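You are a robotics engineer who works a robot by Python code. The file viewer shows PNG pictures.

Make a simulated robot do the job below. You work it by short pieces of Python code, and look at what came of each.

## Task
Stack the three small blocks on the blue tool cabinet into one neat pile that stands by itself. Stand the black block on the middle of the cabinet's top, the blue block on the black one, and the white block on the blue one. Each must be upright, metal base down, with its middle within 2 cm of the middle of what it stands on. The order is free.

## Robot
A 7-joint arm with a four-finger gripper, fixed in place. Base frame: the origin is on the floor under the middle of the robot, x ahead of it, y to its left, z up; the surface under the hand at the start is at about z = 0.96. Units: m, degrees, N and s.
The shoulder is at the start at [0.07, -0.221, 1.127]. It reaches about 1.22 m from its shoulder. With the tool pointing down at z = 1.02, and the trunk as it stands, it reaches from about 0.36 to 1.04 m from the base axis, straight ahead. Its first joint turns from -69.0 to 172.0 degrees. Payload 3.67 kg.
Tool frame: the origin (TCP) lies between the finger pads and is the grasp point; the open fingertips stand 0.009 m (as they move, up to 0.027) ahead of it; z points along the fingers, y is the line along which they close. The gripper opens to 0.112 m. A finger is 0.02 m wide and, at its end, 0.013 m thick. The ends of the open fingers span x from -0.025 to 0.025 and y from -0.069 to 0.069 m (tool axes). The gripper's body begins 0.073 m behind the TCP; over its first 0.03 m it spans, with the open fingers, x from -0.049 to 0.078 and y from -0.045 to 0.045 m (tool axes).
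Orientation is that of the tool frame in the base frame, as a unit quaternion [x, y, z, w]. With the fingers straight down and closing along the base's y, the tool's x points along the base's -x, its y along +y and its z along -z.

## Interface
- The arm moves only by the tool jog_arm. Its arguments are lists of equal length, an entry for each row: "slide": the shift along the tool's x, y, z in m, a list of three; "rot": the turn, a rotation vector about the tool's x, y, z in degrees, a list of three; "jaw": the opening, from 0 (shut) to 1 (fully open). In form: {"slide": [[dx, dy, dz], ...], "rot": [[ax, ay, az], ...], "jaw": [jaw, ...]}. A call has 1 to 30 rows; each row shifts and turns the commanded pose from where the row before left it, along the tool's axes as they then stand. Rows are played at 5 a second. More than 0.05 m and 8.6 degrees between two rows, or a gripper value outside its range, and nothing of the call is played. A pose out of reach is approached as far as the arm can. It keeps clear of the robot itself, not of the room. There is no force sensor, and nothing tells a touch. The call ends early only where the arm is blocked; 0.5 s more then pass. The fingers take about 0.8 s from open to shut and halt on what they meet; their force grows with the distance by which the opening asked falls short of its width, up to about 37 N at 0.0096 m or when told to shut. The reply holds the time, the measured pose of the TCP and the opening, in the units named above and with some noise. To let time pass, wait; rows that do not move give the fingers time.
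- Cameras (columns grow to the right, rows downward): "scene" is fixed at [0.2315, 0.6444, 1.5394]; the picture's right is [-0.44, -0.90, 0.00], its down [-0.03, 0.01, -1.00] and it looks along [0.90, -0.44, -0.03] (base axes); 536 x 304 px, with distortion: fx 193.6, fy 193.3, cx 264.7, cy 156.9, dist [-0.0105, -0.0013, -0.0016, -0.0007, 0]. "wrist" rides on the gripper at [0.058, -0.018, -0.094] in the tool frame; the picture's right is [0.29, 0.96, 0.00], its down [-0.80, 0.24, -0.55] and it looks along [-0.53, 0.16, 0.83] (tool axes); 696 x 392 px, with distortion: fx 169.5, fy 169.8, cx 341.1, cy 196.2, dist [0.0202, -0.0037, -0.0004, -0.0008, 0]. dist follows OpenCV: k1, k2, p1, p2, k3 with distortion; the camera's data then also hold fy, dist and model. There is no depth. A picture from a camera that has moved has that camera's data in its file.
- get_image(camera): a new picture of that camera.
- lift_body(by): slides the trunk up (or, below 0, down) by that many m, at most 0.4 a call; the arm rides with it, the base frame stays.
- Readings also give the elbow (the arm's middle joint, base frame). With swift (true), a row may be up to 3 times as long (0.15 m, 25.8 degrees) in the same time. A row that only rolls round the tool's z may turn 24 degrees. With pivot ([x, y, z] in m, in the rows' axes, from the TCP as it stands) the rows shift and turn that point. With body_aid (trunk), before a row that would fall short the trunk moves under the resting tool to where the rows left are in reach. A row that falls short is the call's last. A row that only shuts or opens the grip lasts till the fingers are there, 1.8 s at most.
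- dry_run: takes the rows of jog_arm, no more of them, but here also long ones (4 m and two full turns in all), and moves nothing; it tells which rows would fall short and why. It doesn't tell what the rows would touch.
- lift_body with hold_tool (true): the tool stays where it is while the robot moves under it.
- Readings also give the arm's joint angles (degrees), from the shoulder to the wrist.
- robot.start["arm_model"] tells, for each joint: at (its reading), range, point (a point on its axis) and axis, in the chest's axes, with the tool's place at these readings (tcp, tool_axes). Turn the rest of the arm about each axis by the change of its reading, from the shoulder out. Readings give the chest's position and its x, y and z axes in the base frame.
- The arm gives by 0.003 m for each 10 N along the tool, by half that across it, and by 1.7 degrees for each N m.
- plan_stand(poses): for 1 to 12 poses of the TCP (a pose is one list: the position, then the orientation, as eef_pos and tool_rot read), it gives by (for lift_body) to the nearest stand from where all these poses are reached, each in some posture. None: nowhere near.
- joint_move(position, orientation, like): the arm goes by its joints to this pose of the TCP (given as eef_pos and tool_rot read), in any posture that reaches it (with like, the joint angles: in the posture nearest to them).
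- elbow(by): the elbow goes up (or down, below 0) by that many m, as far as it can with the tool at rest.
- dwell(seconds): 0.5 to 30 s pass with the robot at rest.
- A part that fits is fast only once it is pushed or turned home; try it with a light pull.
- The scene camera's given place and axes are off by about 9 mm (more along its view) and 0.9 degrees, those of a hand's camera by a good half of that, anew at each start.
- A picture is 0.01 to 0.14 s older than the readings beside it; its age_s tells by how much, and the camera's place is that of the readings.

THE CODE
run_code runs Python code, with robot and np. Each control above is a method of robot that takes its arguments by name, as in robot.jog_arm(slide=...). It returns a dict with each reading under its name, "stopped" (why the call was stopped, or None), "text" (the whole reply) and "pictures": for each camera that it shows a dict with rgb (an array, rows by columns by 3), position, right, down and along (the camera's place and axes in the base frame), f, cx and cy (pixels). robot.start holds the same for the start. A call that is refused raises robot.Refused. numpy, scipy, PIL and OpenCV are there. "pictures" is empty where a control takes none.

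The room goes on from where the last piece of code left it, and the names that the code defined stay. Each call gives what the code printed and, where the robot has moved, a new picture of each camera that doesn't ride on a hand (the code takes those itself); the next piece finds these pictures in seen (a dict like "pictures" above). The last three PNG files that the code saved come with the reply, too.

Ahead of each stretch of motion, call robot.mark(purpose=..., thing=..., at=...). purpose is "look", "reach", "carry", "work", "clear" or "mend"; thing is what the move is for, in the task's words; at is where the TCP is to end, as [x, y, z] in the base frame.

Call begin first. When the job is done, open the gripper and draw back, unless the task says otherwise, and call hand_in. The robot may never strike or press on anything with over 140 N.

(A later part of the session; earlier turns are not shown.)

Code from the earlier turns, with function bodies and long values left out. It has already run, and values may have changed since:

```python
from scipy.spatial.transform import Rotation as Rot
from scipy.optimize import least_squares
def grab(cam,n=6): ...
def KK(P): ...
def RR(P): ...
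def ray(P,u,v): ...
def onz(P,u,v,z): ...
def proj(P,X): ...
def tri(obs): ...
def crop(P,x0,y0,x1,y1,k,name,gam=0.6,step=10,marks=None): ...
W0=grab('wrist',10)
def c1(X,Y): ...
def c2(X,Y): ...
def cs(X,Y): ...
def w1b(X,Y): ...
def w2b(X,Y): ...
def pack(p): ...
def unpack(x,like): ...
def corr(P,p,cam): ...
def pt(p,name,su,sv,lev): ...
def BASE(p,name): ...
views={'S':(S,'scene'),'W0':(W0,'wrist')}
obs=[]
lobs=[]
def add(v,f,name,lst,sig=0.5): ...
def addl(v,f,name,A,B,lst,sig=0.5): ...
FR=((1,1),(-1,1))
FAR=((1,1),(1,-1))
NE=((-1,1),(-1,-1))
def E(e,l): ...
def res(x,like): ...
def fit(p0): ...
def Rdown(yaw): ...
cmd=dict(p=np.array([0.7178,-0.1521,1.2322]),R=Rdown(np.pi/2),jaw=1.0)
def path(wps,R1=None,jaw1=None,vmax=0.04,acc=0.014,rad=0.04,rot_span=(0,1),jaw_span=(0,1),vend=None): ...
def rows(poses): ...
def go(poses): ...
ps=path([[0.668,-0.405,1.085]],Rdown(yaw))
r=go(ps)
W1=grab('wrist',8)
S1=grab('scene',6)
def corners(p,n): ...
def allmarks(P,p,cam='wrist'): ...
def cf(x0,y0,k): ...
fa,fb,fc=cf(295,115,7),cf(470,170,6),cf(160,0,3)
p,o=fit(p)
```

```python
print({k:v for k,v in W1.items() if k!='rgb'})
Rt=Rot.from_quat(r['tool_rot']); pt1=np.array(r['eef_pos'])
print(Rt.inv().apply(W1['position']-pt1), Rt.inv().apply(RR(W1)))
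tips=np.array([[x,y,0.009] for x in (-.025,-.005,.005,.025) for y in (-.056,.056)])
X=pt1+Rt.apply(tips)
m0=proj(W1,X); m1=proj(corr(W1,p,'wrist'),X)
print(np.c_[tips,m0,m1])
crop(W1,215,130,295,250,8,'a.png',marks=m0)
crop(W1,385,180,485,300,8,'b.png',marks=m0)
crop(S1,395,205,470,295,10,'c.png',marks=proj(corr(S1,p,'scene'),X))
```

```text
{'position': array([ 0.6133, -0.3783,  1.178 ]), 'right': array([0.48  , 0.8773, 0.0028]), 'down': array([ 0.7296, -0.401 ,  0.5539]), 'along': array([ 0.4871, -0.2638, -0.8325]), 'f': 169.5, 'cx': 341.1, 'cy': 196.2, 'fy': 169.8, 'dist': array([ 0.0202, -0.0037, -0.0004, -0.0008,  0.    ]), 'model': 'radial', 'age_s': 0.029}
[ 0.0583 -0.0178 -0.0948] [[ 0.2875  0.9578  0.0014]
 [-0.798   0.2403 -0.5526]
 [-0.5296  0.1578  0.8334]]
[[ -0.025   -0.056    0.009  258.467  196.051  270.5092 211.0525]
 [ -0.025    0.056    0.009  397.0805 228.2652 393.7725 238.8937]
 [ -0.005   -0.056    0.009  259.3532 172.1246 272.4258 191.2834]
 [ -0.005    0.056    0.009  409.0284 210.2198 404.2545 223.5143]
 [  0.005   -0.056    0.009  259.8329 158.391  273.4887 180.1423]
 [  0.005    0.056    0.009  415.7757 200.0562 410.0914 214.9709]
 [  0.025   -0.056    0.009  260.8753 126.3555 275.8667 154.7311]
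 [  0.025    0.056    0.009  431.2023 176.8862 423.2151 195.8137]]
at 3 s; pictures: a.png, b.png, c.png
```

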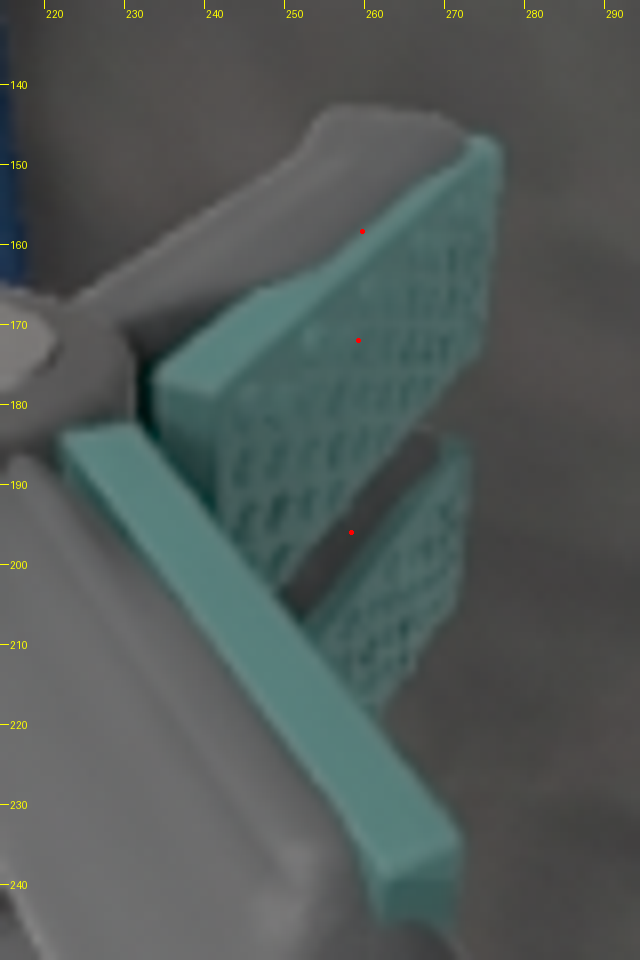

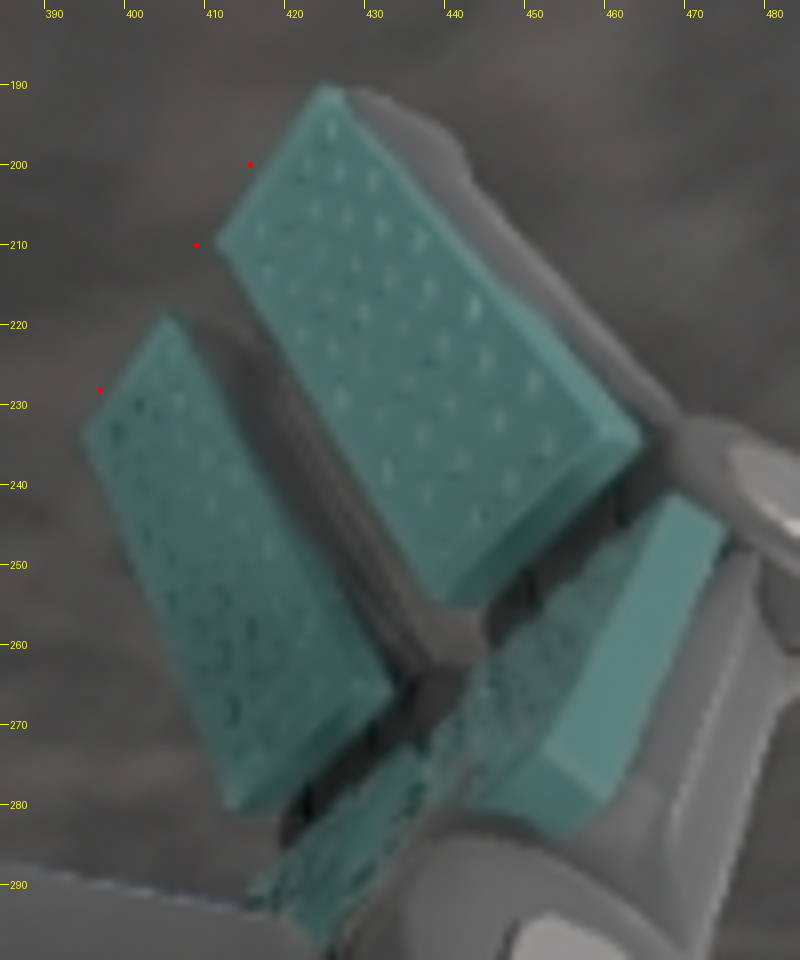

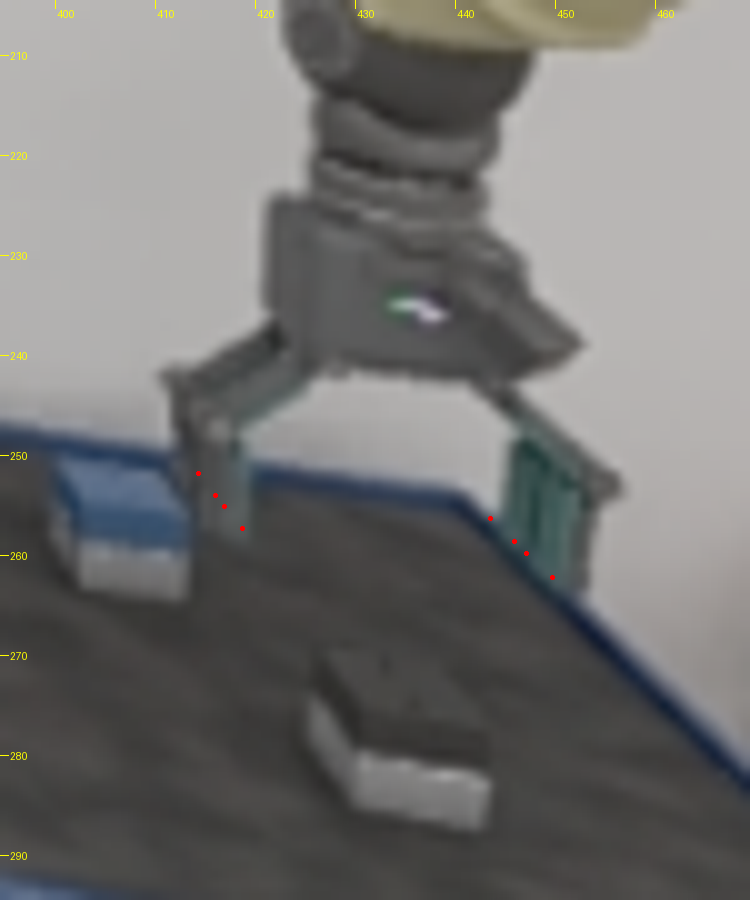

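```python
ga,gb=cf(215,130,8),cf(385,180,8)
fing=[((.025,-.056),ga(502,148)),((.005,-.056),ga(484,352)),((-.005,-.056),ga(472,440)),((-.025,-.056),ga(460,600)),
      ((.025,.056),gb(320,84)),((.005,.056),gb(214,241)),((-.005,.056),gb(166,310)),((-.025,.056),gb(80,438))]
# nominal camera in the tool frame
Wt=dict(W0); R0=Rot.from_quat(robot.start['tool_rot'])
Wt['position']=np.array([0.058,-0.018,-0.094]); Wt['right'],Wt['down'],Wt['along']=Rt.inv().apply(RR(W1))
extra=[]
def res(x,like):
    p=unpack(x,like); V={}; r=[]
    for k,(P,c) in views.items():
        V[k]=corr(P,p,c)
        if 'j'+k in p:
            V[k]=corr(V[k],p,'j'+k); r+=list(p['j'+k][:3]/0.0007)+list(p['j'+k][3:]/np.radians(.12))
    for v,n,su,sv,l,uv,sg in obs: r+=list((proj(V[v],pt(p,n,su,sv,l))[0]-uv)/sg)
    for v,n,A,B,uv,sg in lobs:
        Q=V[v]; nn=np.cross(pt(p,n,*A)-Q['position'],pt(p,n,*B)-Q['position']); nn/=np.linalg.norm(nn)
        d=ray(Q,*uv); nc=RR(Q)@nn; dc=RR(Q)@d
        r.append((nc@dc)/dc[2]/np.linalg.norm(nc[:2])*Q['f']/sg)
    Q=corr(Wt,p,'wrist')
    for (x_,y_),uv in fing: r+=list((proj(Q,[x_,y_+np.sign(y_)*p['fing'][0],0.009+p['fing'][1]])[0]-uv)/0.8)
    r+=list(p['fing']/np.array([0.0005,0.001]))
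    for f in extra: r+=list(f(p,V))
    r+=list(p['scene'][:3]/np.array([.007,.007,.012]))+list(p['scene'][3:]/np.radians(.8))
    r+=list(p['wrist'][:3]/np.array([.007,.007,.01]))+list(p['wrist'][3:]/np.radians(.5))
    r.append((p['cab'][5]-0.96)/0.008)
    return np.array(r)
p['fing']=np.zeros(2); p['jW0']=np.zeros(6); p['jW1']=np.zeros(6)
p,o=fit(p); print(np.round(o.fun,1))
```

```text
cab [ 0.8378 -0.3447  0.7831  0.6698  0.4513  0.9616  0.0106  0.0078] 
     +- [0.0019 0.0014 0.0038 0.0037 0.0028 0.0023 0.0004 0.0004]
black [ 0.657  -0.4159  0.7911  0.0469  0.0464  0.0474] 
     +- [0.0011 0.0011 0.0077 0.0005 0.0006 0.0009]
blue [ 0.8116 -0.4871  0.7838  0.0473  0.0487  0.0465] 
     +- [0.0018 0.0015 0.0095 0.0005 0.001  0.0008]
white [ 0.9102 -0.1636  0.7825  0.0485  0.0476  0.0475] 
     +- [0.0021 0.0012 0.012  0.0009 0.0007 0.0007]
scene [-0.0015 -0.0039  0.0124  0.0028  0.0062  0.0196] 
     +- [0.0056 0.006  0.0078 0.0054 0.0051 0.0043]
wrist [-0.0031 -0.0071 -0.0169 -0.0036 -0.0013  0.0065] 
     +- [0.0005 0.0007 0.0014 0.0027 0.0027 0.0029]
fing [0.0002 0.0001] 
     +- [0.0005 0.001 ]
jW0 [-0.0002  0.     -0.0004 -0.001   0.0005 -0.0005] 
     +- [0.0007 0.0007 0.0008 0.0021 0.0018 0.0017]
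jW1 [ 0.0002 -0.0002  0.0003  0.0006 -0.0009  0.0003] 
     +- [0.0007 0.0007 0.0008 0.0019 0.0018 0.0018]
rms 0.7572375106778036 max 2.842750751121912
[-0.2  0.1 -0.6 -0.5  0.2 -0.2  0.3 -0.3  0.5  0.3 -0.4  0.1  1.1  0.2
 -0.9 -0.5  0.2 -0.3 -0.4  0.3  0.1 -0.2 -2.8  1.6  0.7 -1.2  0.  -0.2
  0.2 -1.4  0.5 -0.   0.  -0.3  0.4  0.4 -0.8 -0.7  0.5 -0.  -0.3  0.1
  0.5 -1.4 -0.1  0.4 -0.   0.1 -0.8  1.4 -0.   1.3 -0.4  0.4  0.4 -0.4
  1.   0.1  1.  -0.   0.3 -0.3  0.6 -0.4 -0.2  0.5  1.   0.9 -0.4  0.5
 -0.1  1.1 -0.6 -0.2 -0.3 -0.6  1.3  0.9 -0.6 -1.5  0.2 -0.3  0.6  0.2
 -0.6 -0.2  0.6  1.   0.7  1.1  0.2 -0.6 -0.4 -1.4  0.3 -1.1 -0.2 -0.
  0.2  0.1 -0.   0.2  0.1  0.4 -0.1  0.1  0.7  0.  -0.7  0.1 -2.4 -0.2
 -1.  -0.4  0.6  0.6  0.   0.4 -0.   0.  -0.5  0.1  0.7  0.4 -1.9  0.7
  0.4  2.7 -0.2  0.2 -0.3 -0.7  0.  -2.3  0.4  1.8  0.1  0.8  0.1 -0.2
  0.   0.3  0.6 -0.4  0.5 -0.3 -1.6 -0.1  2.7 -0.9 -1.5  0.9 -0.9  0.8
  0.4  0.9  0.2 -0.5 -0.2  0.1  0.3  0.5 -0.4  0.8 -0.2 -0.  -0.1 -0.1
  0.  -0.   0.2 -0.4  0.3  0.1 -0.2 -0.6  1.   0.2  0.4  1.4 -0.4 -1.
 -1.7 -0.4 -0.1  0.7  0.2]
at 3 s; pictures: none, as the robot has not moved
```

```python
cmd['p']=cmd['p']+np.array([-0.0008,-0.0015,-0.001])
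yaw=0.785
g=np.array([0.657,-0.416,0.997])
robot.mark(purpose='reach',thing='black block',at=g.tolist())
r=go(path([g+[0,0,0.045],g],Rdown(yaw),0.8,vmax=0.025,acc=0.012,vend=0.008,rad=0.025))
W2=grab('wrist',6)
crop(W2,200,60,500,320,4,'w.png',step=20,marks=allmarks(W2,p))
```

```text
time_s: 4.3
eef_pos: [0.6578, -0.4166, 0.998]
tool_rot: [0.381, 0.924, 0.002, -0.002]
opening: 0.0895
joint angles: [151.4, 6.0, -18.4, 111.1, 6.0, -40.3, 21.3]
elbow: [0.3507, -0.2874, 1.564]
joints allow a turn about the tool's z of: [110.0, -250.0]
trunk travel left (down, up): [-0.575, 0.265]
chest position: [0.0001, -0.0004, 1.1269]
chest axes: [[1.0, 0.0, -0.0001], [0.0, 1.0, 0.0004], [0.0001, -0.0004, 1.0]]
rows 6 pos err [ 0.0008 -0.0006  0.001 ] rot err [0.2996 0.124  0.2064]
at 4 s; pictures: scene, w.png
```

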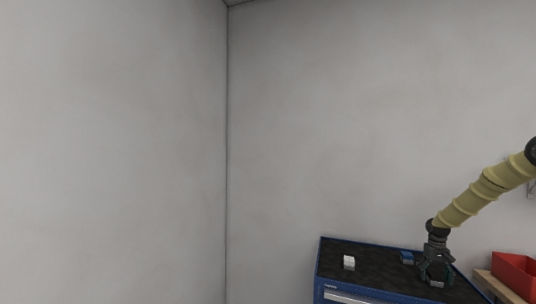

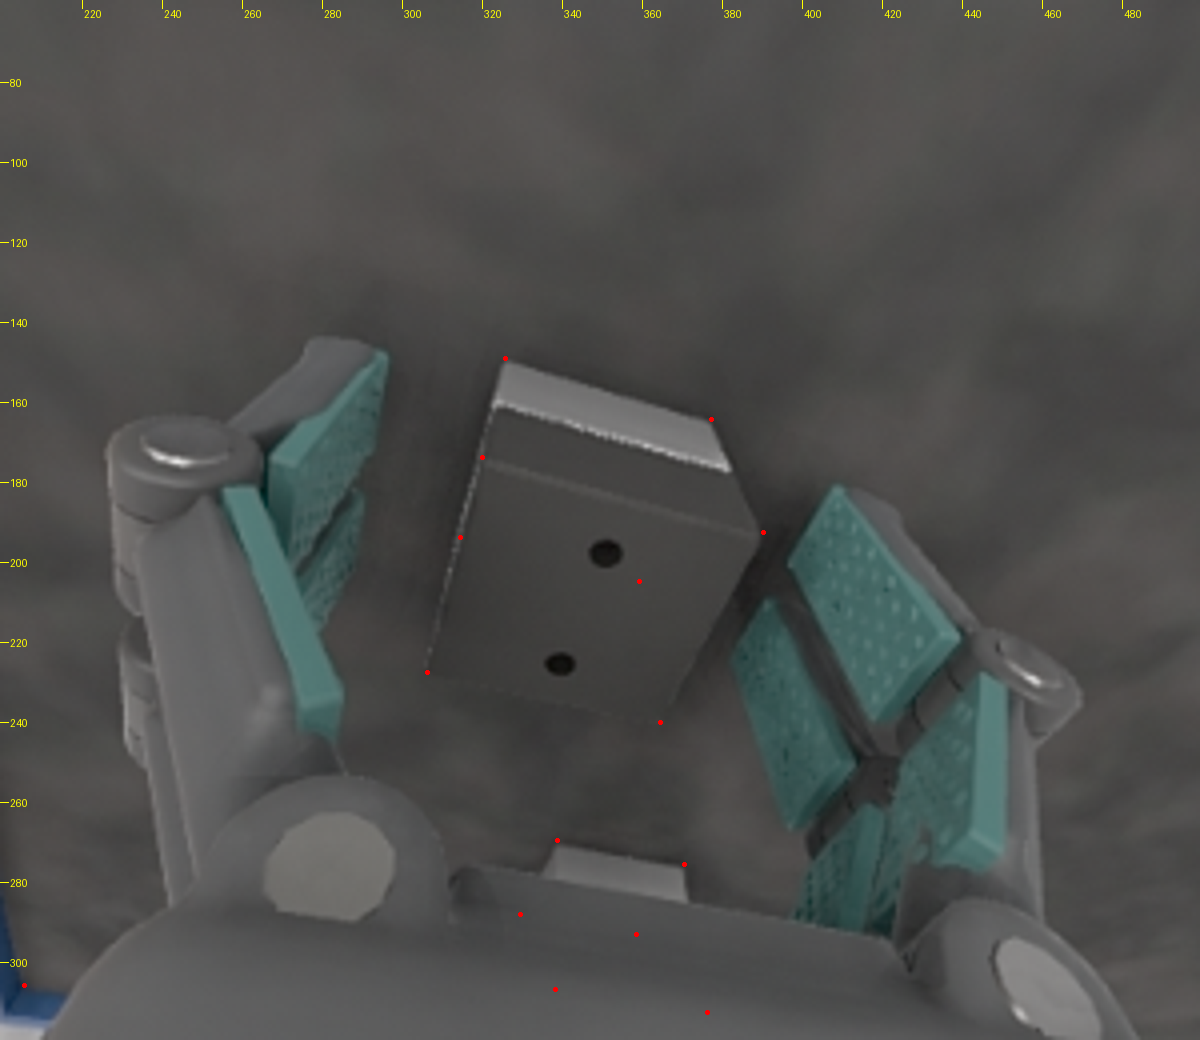

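```python
r=go([(cmd['p'],cmd['R'],0.28)])
W3=grab('wrist',6)
crop(W3,250,110,450,300,5,'w.png',step=20,marks=allmarks(W3,p))
crop(W2,0,0,696,392,2,'w2.png',step=50,marks=allmarks(W2,p))
```

```text
time_s: 5.0
eef_pos: [0.6595, -0.4155, 0.9982]
tool_rot: [0.382, 0.924, 0.003, 0.0]
opening: 0.0478
joint angles: [151.5, 6.0, -18.3, 111.2, 6.1, -40.1, 21.3]
elbow: [0.3478, -0.2869, 1.5632]
joints allow a turn about the tool's z of: [110.0, -250.0]
trunk travel left (down, up): [-0.575, 0.265]
chest position: [-0.0, -0.0002, 1.127]
chest axes: [[1.0, 0.0, 0.0], [0.0, 1.0, 0.0002], [0.0, -0.0002, 1.0]]
rows 1 pos err [0.0025 0.0005 0.0012] rot err [ 0.3176 -0.1316  0.1005]
at 5 s; pictures: scene, w.png, w2.png
```

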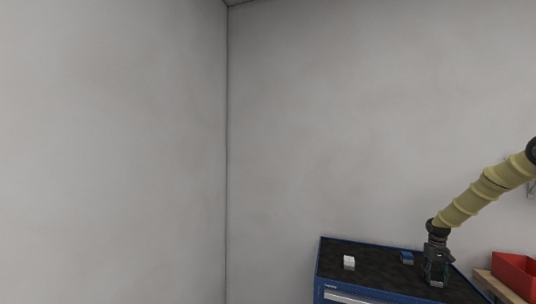

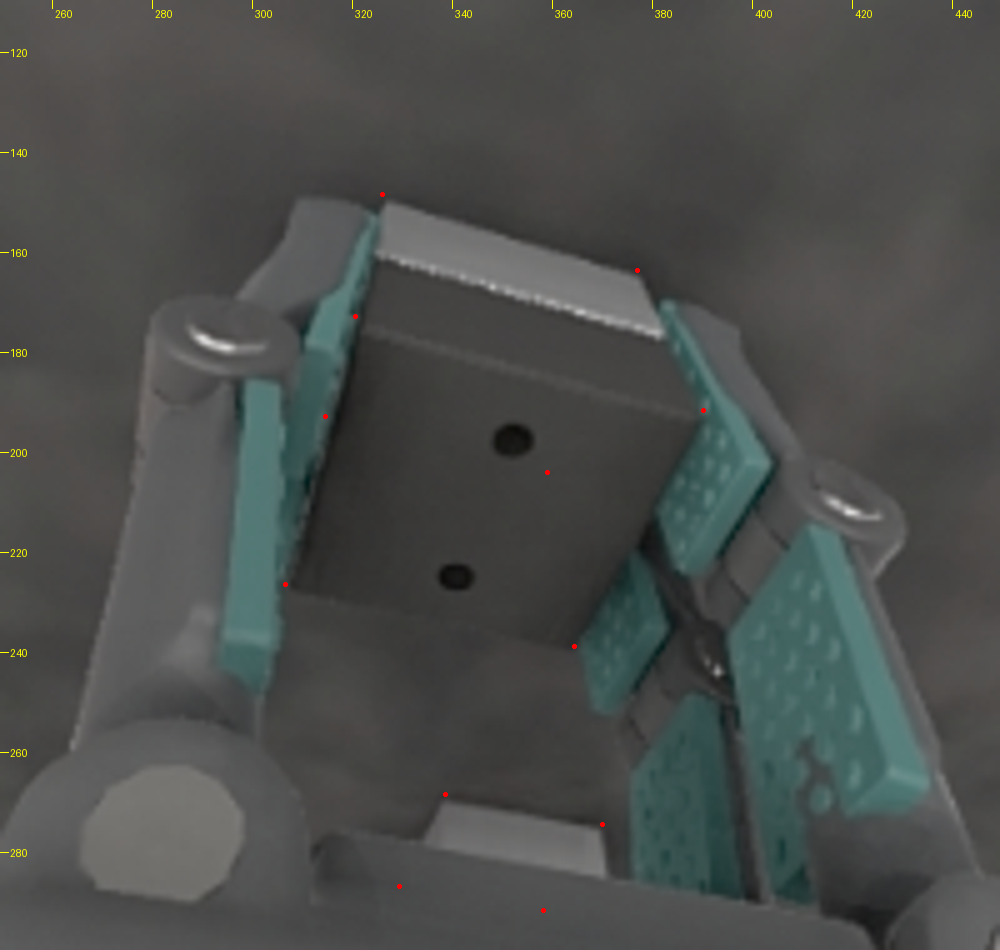

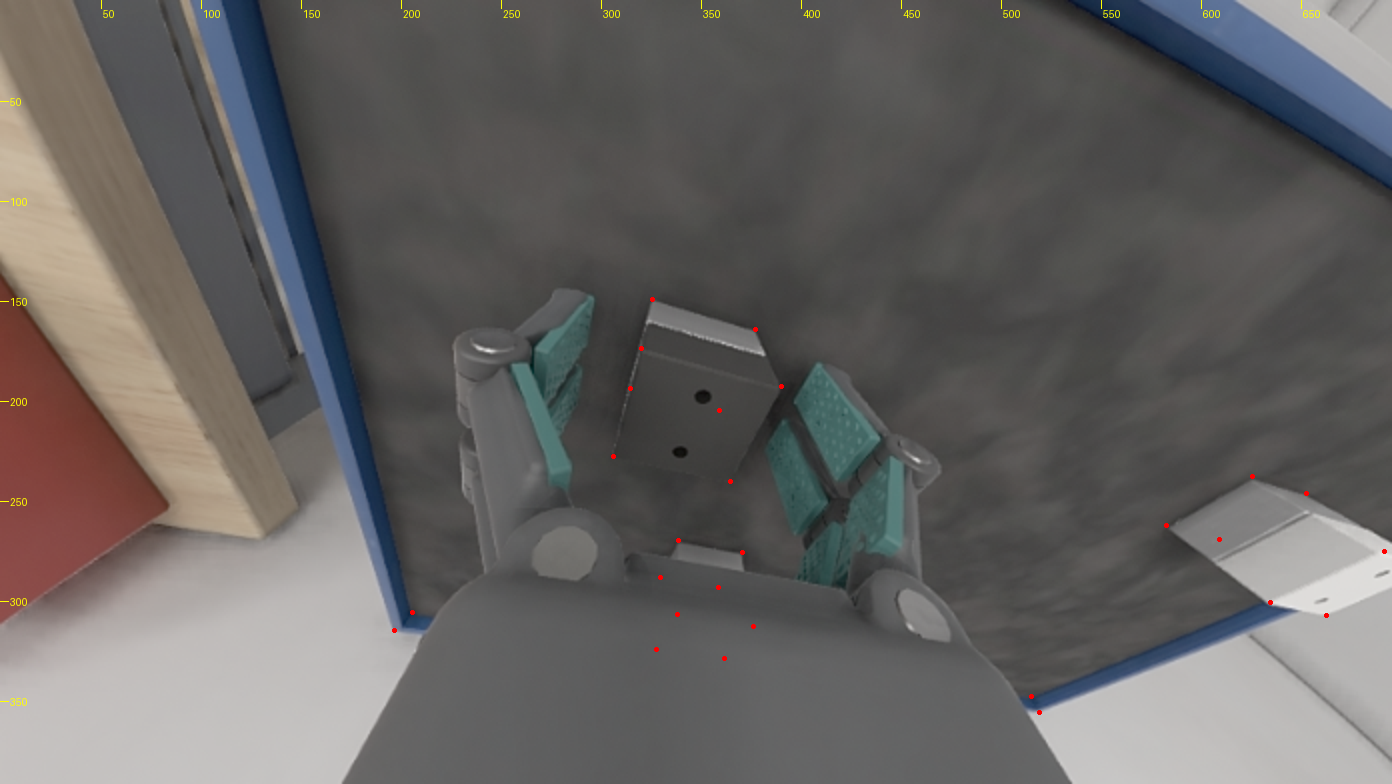

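```python
views['W2']=(W2,'wrist'); p['jW2']=np.zeros(6)
h4=cf(200,60,4); h2=cf(0,0,2)
add('W2',h4,'black',[(-1,1,0,505,360),(1,1,0,711,420),(-1,1,1,481,460),(1,1,1,762,535),(-1,-1,1,426,673),(1,-1,1,664,722)],0.6)
add('W2',h4,'blue',[(-1,1,0,557,845),(1,1,0,685,868)],0.6)
add('W2',h2,'white',[(-1,1,0,1253,479),(-1,-1,0,1168,526),(-1,-1,1,1270,603),(1,-1,1,1326,615)],1.0)
add('W2',h2,'cab',[(-1,-1,'ot',394,630),(1,-1,'ot',1034,712)],0.8)
addl('W2',h2,'cab',*E(NE,'ot'),[(206,0)],1.0);addl('W2',h2,'cab',*E(FR,'ot'),[(1192,0),(1391,112)],1.0)
p,o=fit(p)
```

```text
cab [ 0.8391 -0.3455  0.7839  0.6722  0.4535  0.9599  0.0101  0.0078] 
     +- [0.0017 0.0011 0.0036 0.003  0.0024 0.002  0.0005 0.0004]
black [ 0.6575 -0.4165  0.7951  0.0474  0.0465  0.0481] 
     +- [0.001  0.0008 0.006  0.0004 0.0005 0.0007]
blue [ 0.8132 -0.488   0.7858  0.0476  0.0488  0.0465] 
     +- [0.0016 0.0012 0.0095 0.0005 0.001  0.0007]
white [ 0.9113 -0.1628  0.7807  0.0483  0.0475  0.0475] 
     +- [0.0019 0.0011 0.0115 0.0009 0.0007 0.0006]
scene [-0.0025 -0.0039  0.009   0.0026  0.0078  0.0196] 
     +- [0.0057 0.006  0.0072 0.0053 0.005  0.0043]
wrist [-0.0031 -0.0068 -0.0168 -0.0057 -0.0011  0.0079] 
     +- [0.0004 0.0007 0.0014 0.0027 0.0025 0.0028]
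fing [0.0001 0.0001] 
     +- [0.0004 0.001 ]
jW0 [-0.0001  0.0002 -0.0001 -0.     -0.0006 -0.0004] 
     +- [0.0006 0.0007 0.0007 0.0019 0.0016 0.0016]
jW1 [ 0.0001 -0.0003  0.001   0.0021 -0.0006  0.0002] 
     +- [0.0005 0.0006 0.0008 0.0024 0.0016 0.0016]
jW2 [-0.0002  0.0001 -0.0006 -0.0037  0.0011  0.0006] 
     +- [0.0006 0.0006 0.0009 0.0029 0.0018 0.0017]
rms 1.0527078692678242 max 9.51535450731152
at 5 s; pictures: none, as the robot has not moved
```

```python
C=np.array([0.8385,-0.3452,0.997])
robot.mark(purpose='carry',thing='black block',at=C.tolist())
a=cmd['p'].copy()
r=go(path([a+[0,0,0.045],C+[0,0,0.045],C],vmax=0.035,acc=0.011,vend=0.005,rad=0.035))
W4=grab('wrist',6)
import copy
p4=copy.deepcopy(p); p4['black'][:2]=C[:2]+[0.0005,-0.0003]
crop(W4,250,110,450,300,5,'w.png',step=20,marks=allmarks(W4,p4))
crop(W4,0,0,696,392,2,'w2.png',step=50,marks=allmarks(W4,p4))
```

```text
time_s: 7.8
eef_pos: [0.8387, -0.3431, 0.9996]
tool_rot: [0.382, 0.924, 0.0, -0.002]
opening: 0.0478
joint angles: [137.1, 1.1, -12.5, 85.5, 9.8, -52.6, 29.0]
elbow: [0.4512, -0.2407, 1.4843]
joints allow a turn about the tool's z of: [150.0, -250.0]
trunk travel left (down, up): [-0.575, 0.265]
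chest position: [0.0003, -0.0005, 1.127]
chest axes: [[1.0, 0.0001, -0.0002], [-0.0001, 1.0, 0.0005], [0.0002, -0.0005, 1.0]]
rows 13 pos err [0.0002 0.0021 0.0026] rot err [0.0878 0.2118 0.1005]
at 8 s; pictures: scene, w.png, w2.png
```

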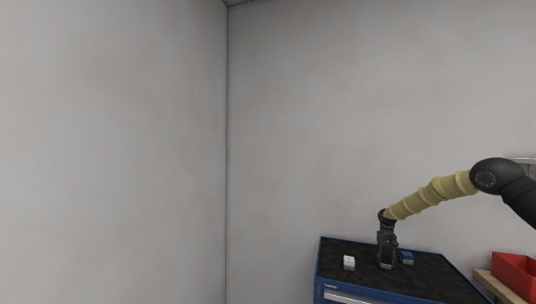

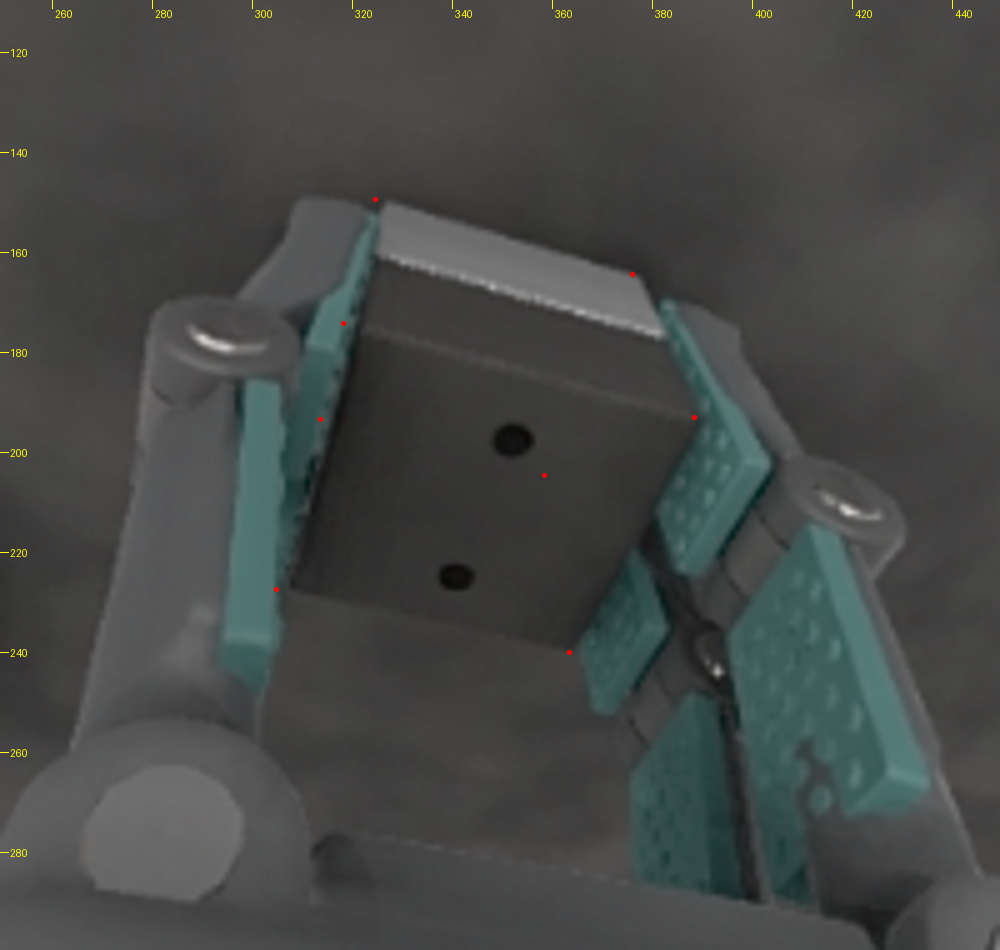

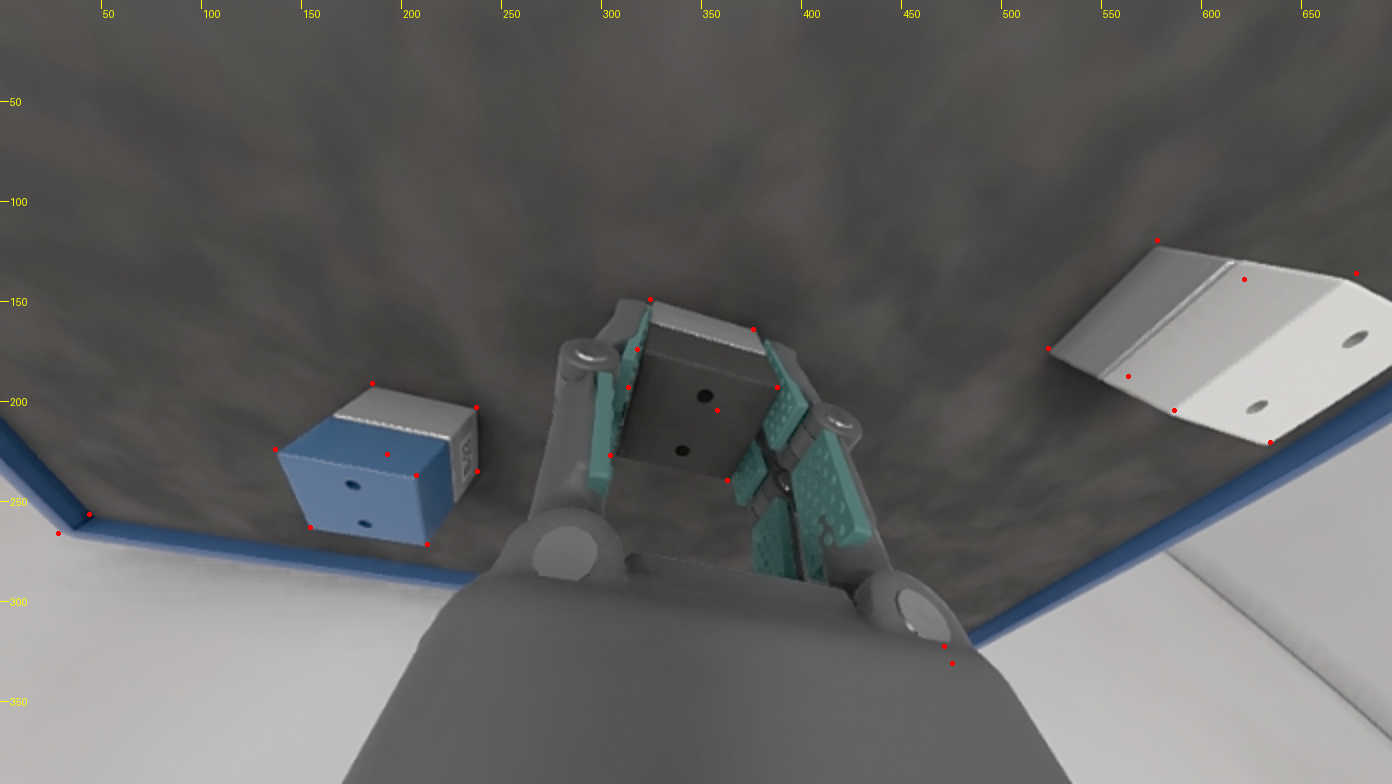

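```python
def tcp(P):
    Rc=RR(P).T@RR(Wt); return P['position']-Rc@Wt['position']
print(tcp(W1),tcp(W2),tcp(W3),tcp(W4))
views['W4']=(W4,'wrist'); p['jW4']=np.zeros(6)
crop(W4,125,180,250,285,8,'a.png'); crop(W4,510,105,696,235,6,'b.png')
```

```text
[ 0.6672 -0.4067  1.0841] [ 0.6588 -0.4162  0.9985] [ 0.6588 -0.4162  1.    ] [ 0.8403 -0.3443  0.9987]
at 8 s; pictures: a.png, b.png
```

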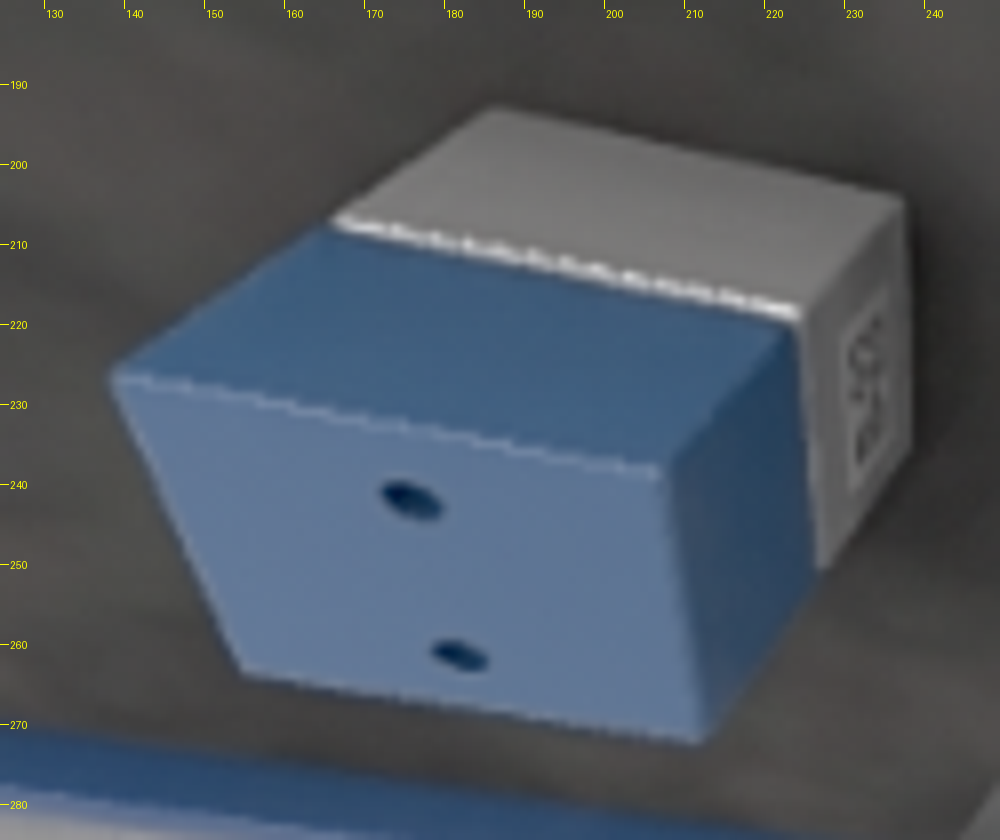

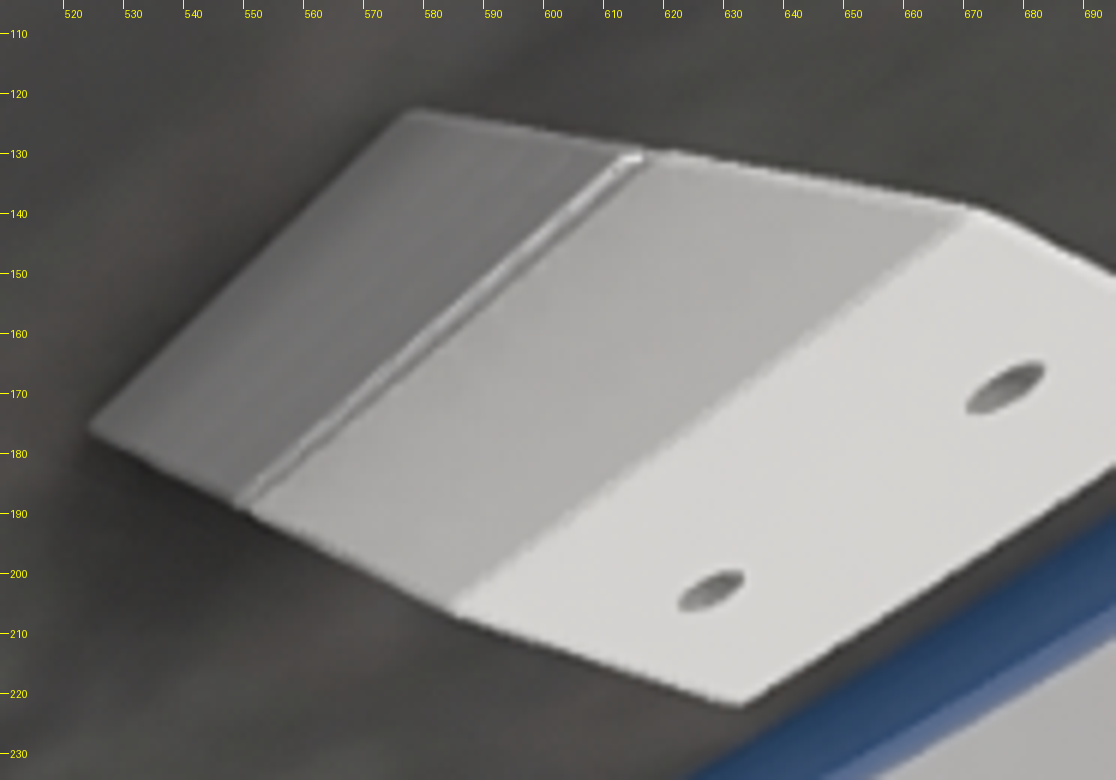

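```python
add('W4',cf(125,180,8),'blue',[(-1,1,0,492,103),(1,1,0,906,198),(1,-1,0,914,452),(-1,1,1,104,375),(1,1,1,665,472),(1,-1,1,706,746),(-1,-1,1,241,674)],0.7)
add('W4',cf(510,105,6),'white',[(-1,1,0,410,106),(-1,-1,0,86,429),(-1,1,1,975,208),(-1,-1,1,452,614),(1,-1,1,742,710)],1.0)
add('W4',h2,'cab',[(-1,-1,'ot',62,535)],1.0)
addl('W4',h2,'cab',*E(FAR,'ot'),[(976,650),(1391,422)],1.0)
p,o=fit(p)
```

```text
cab [ 0.84   -0.3462  0.7824  0.6732  0.4548  0.9596  0.01    0.0079] 
     +- [0.0012 0.001  0.0032 0.0024 0.0019 0.0016 0.0005 0.0004]
black [ 0.6577 -0.4167  0.7934  0.0475  0.0466  0.0481] 
     +- [0.0008 0.0007 0.0058 0.0003 0.0005 0.0007]
blue [ 0.8134 -0.4885  0.7832  0.0476  0.0484  0.0469] 
     +- [0.0011 0.0009 0.0071 0.0004 0.0006 0.0004]
white [ 0.9128 -0.1628  0.7842  0.0485  0.0476  0.0471] 
     +- [0.0014 0.0009 0.0093 0.0008 0.0005 0.0005]
scene [-0.0046 -0.0045  0.0079  0.0021  0.0069  0.0193] 
     +- [0.0061 0.0062 0.0068 0.0053 0.0051 0.0044]
wrist [-0.0029 -0.007  -0.0168 -0.0046  0.      0.0071] 
     +- [0.0004 0.0007 0.0013 0.0023 0.0022 0.0025]
fing [0.0001 0.0001] 
     +- [0.0004 0.001 ]
jW0 [-0.0001  0.0003 -0.0001  0.0004 -0.0005 -0.0003] 
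     +- [0.0006 0.0007 0.0006 0.0018 0.0015 0.0015]
jW1 [ 0.0001 -0.0001  0.0011  0.0019 -0.0004 -0.0001] 
     +- [0.0005 0.0006 0.0006 0.0022 0.0014 0.0014]
jW2 [-0.0003  0.0003 -0.0004 -0.0042  0.0013  0.0003] 
     +- [0.0005 0.0006 0.0006 0.0028 0.0017 0.0016]
jW4 [ 0.0001 -0.0006 -0.0001 -0.0002 -0.0001  0.0001] 
     +- [0.0006 0.0007 0.0006 0.0019 0.0015 0.0015]
rms 1.0021797687836211 max 9.43056364163504
at 8 s; pictures: none, as the robot has not moved
```

```python
cmd['p']=cmd['p']+np.array([0.0015,0.0004,0.0015])
robot.mark(purpose='clear',thing='black block',at=cmd['p'].tolist())
r=go([(cmd['p'],cmd['R'],0.8)])
g=np.array([0.8134,-0.4885,0.9975])
robot.mark(purpose='reach',thing='blue block',at=g.tolist())
a=cmd['p'].copy()
r=go(path([[a[0],a[1],1.075],[g[0],g[1],1.075],g],vmax=0.035,acc=0.012,vend=0.007,rad=0.04))
W5=grab('wrist',6)
p4=copy.deepcopy(p); p4['black'][:3]=[0.8395,-0.3448,0.785]
crop(W5,250,110,450,300,5,'w.png',step=20,marks=allmarks(W5,p4))
crop(W5,0,0,696,392,2,'w2.png',step=50,marks=allmarks(W5,p4))
print(tcp(W5))
```

```text
time_s: 8.9
eef_pos: [0.8392, -0.3437, 0.9974]
tool_rot: [0.382, 0.924, -0.001, 0.0]
opening: 0.0891
joint angles: [137.0, 1.0, -12.6, 85.5, 9.7, -52.6, 29.1]
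elbow: [0.4509, -0.2379, 1.4838]
joints allow a turn about the tool's z of: [150.0, -250.0]
trunk travel left (down, up): [-0.575, 0.265]
chest position: [0.0003, -0.0002, 1.1269]
chest axes: [[1.0, 0.0, -0.0002], [0.0, 1.0, 0.0002], [0.0002, -0.0002, 1.0]]
rows 1 pos err [-0.0008  0.0011 -0.0011] rot err [-0.1059  0.0439  0.1005]
time_s: 12.1
eef_pos: [0.8125, -0.4885, 0.9962]
tool_rot: [0.382, 0.924, -0.001, 0.0]
opening: 0.0891
joint angles: [137.3, 10.7, -17.8, 83.5, 5.4, -53.1, 21.4]
elbow: [0.439, -0.3303, 1.477]
joints allow a turn about the tool's z of: [180.0, -230.0]
trunk travel left (down, up): [-0.575, 0.265]
chest position: [0.0003, -0.0006, 1.1269]
chest axes: [[1.0, 0.0, -0.0002], [0.0, 1.0, 0.0006], [0.0002, -0.0006, 1.0]]
rows 12 pos err [-0.0009  0.     -0.0013] rot err [-0.1059  0.0439  0.1005]
[ 0.814  -0.4898  0.9969]
at 12 s; pictures: scene, w.png, w2.png
```

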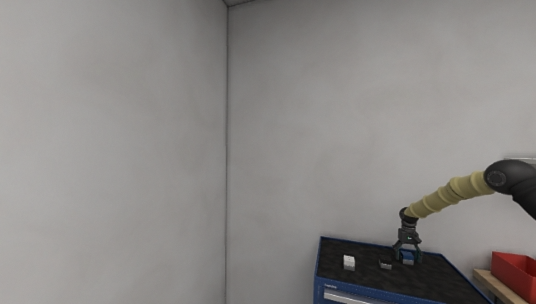

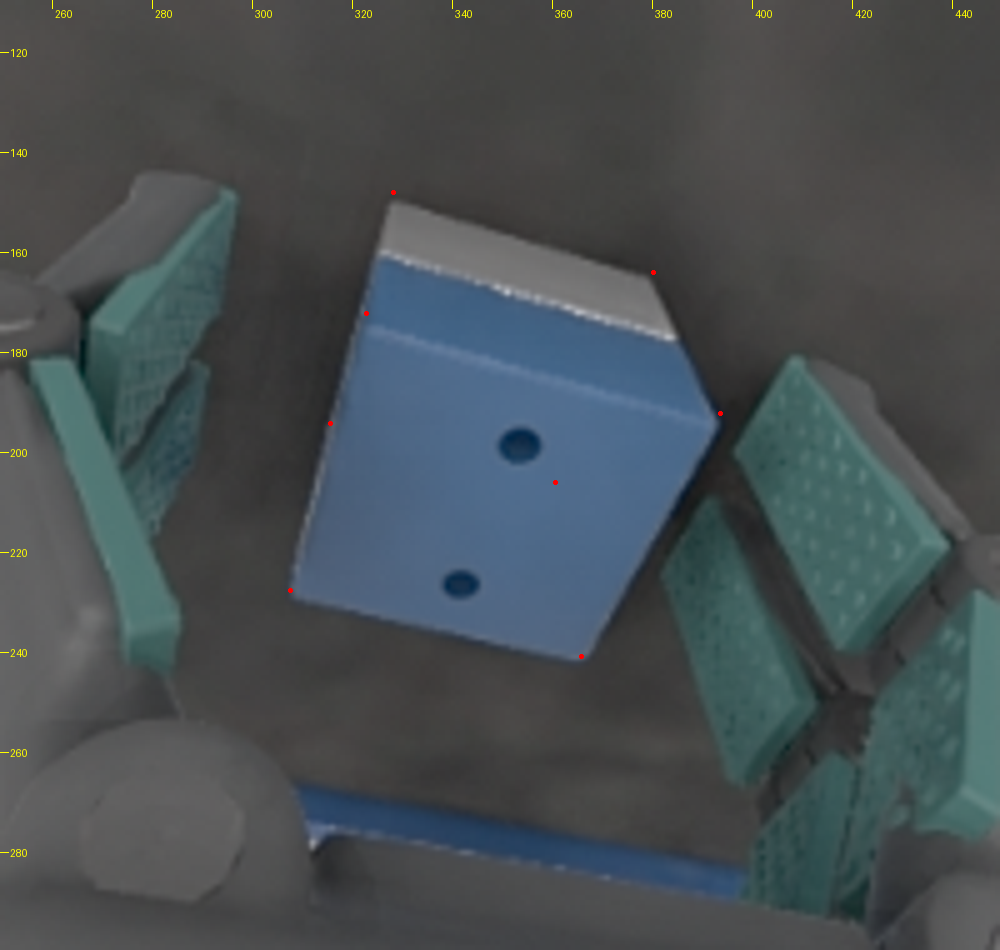

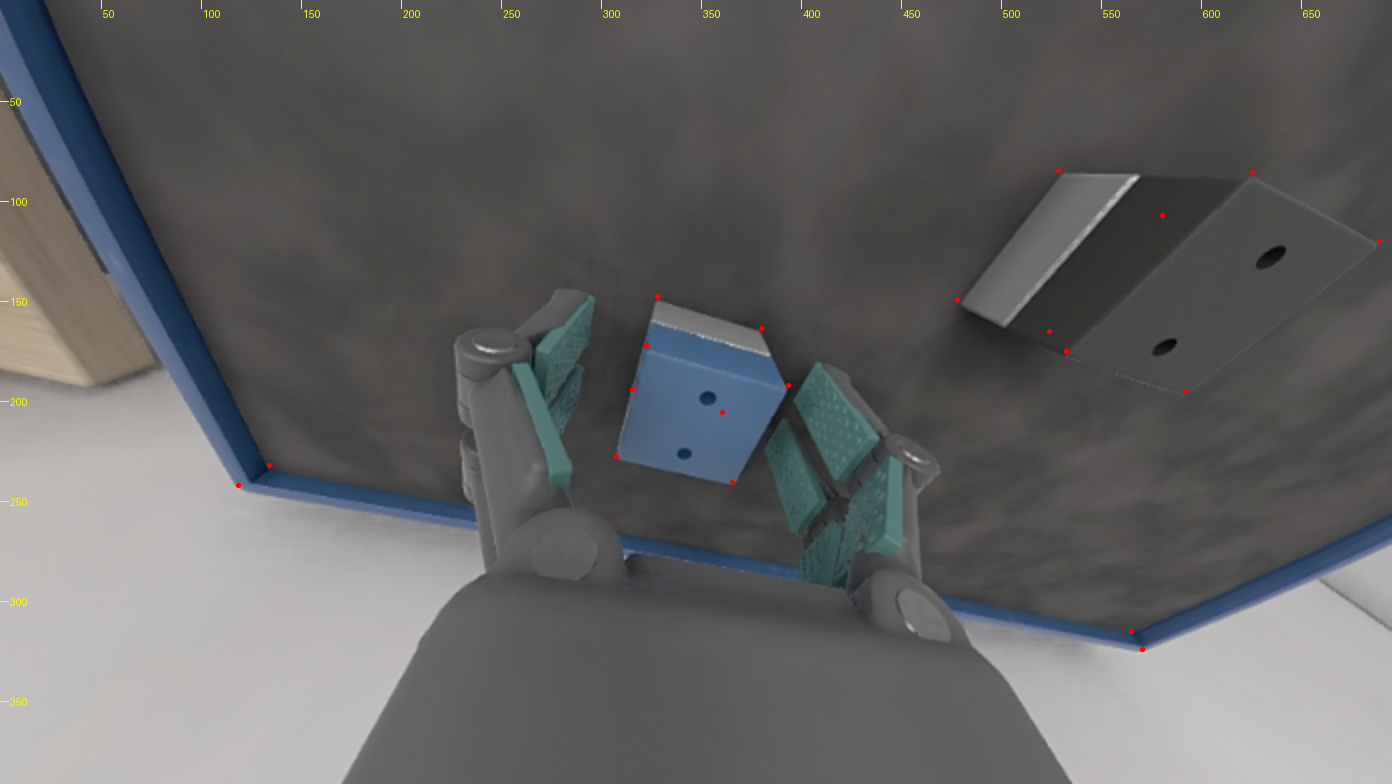

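```python
r=go([(cmd['p'],cmd['R'],0.28)])
W6=grab('wrist',6); print(tcp(W6))
crop(W6,250,110,450,300,5,'w.png',step=20)
Q5=corr(W5,p,'wrist')
def fitblock(Q,lst,x0,zb,dims=(0.0475,0.0475,0.0475)):
    def f(x):
        o=[]
        for su,sv,l,uv in lst:
            u,v=su*dims[0]/2,sv*dims[1]/2; a=x[2]
            o+=list(proj(Q,[x[0]+u*np.cos(a)-v*np.sin(a),x[1]+u*np.sin(a)+v*np.cos(a),zb+x[3]+l*dims[2]])[0]-np.array(uv))
        return o
    o=least_squares(f,list(x0)+[0],x_scale=.01); print(o.x,'rms',np.sqrt(np.mean(o.fun**2))); return o.x
bk=fitblock(Q5,[(-1,1,0,h2(1062,173)),(-1,-1,0,h2(960,305)),(-1,1,1,h2(1253,178)),(1,1,1,h2(1379,245)),(1,-1,1,h2(1185,395)),(-1,-1,1,h2(1065,355))],[.84,-.345,.785],0.9596)
h5=cf(250,110,5)
bl=fitblock(Q5,[(-1,1,0,h5(393,199)),(1,1,0,h5(652,277)),(-1,1,1,h5(367,327)),(1,1,1,h5(720,426)),(1,-1,1,h5(583,661)),(-1,-1,1,h5(291,597))],[.81,-.49,.785],0.9596)
```

```text
time_s: 12.9
eef_pos: [0.8126, -0.4885, 0.9974]
tool_rot: [0.382, 0.924, -0.001, 0.0]
opening: 0.0479
joint angles: [137.4, 10.6, -17.8, 83.5, 5.4, -53.2, 21.5]
elbow: [0.439, -0.3303, 1.477]
joints allow a turn about the tool's z of: [180.0, -230.0]
trunk travel left (down, up): [-0.575, 0.265]
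chest position: [0.0001, -0.0005, 1.127]
chest axes: [[1.0, 0.0, -0.0001], [0.0, 1.0, 0.0004], [0.0001, -0.0004, 1.0]]
rows 1 pos err [-0.0008  0.     -0.0001] rot err [-0.1059  0.0439  0.1005]
[ 0.815  -0.4889  0.998 ]
[ 0.8416 -0.3439  0.7861 -0.    ] rms 0.3768132999288011
[ 0.8141 -0.4888  0.7838  0.0003] rms 0.22059832161052298
at 13 s; pictures: scene, w.png
```

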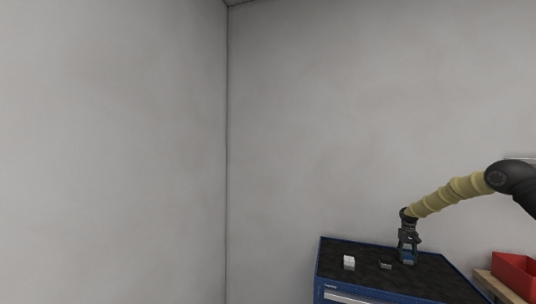

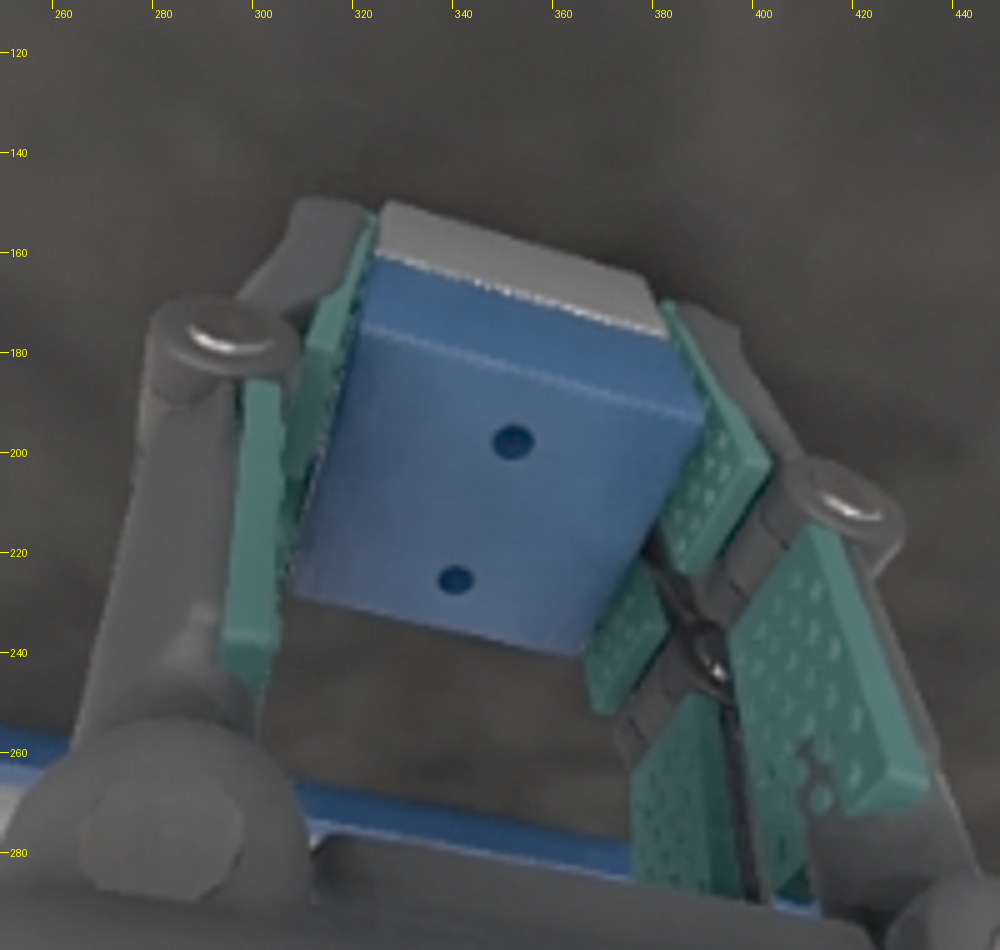

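```python
C2=np.array([0.8402,-0.3446,1.0450])
robot.mark(purpose='carry',thing='blue block',at=C2.tolist())
a=cmd['p'].copy()
r=go(path([[a[0],a[1],1.088],[C2[0],C2[1],1.088],C2],vmax=0.035,acc=0.011,vend=0.004,rad=0.035))
W7=grab('wrist',6); S7=grab('scene',6); print(tcp(W7))
crop(W7,250,110,450,300,5,'w.png',step=20)
crop(S7,360,215,420,285,12,'s.png')
```

```text
time_s: 15.8
eef_pos: [0.8394, -0.3439, 1.0453]
tool_rot: [0.382, 0.924, -0.001, 0.001]
opening: 0.0479
joint angles: [139.8, 0.6, -13.0, 84.2, 9.2, -56.6, 29.4]
elbow: [0.4335, -0.2364, 1.4988]
joints allow a turn about the tool's z of: [130.0, -240.0]
trunk travel left (down, up): [-0.575, 0.265]
chest position: [0.0001, -0.0003, 1.127]
chest axes: [[1.0, 0.0001, -0.0001], [-0.0001, 1.0, 0.0003], [0.0001, -0.0003, 1.0]]
rows 13 pos err [-0.0008  0.0007  0.0003] rot err [-0.1498 -0.062   0.1005]
[ 0.8401 -0.3435  1.046 ]
at 16 s; pictures: scene, w.png, s.png
```

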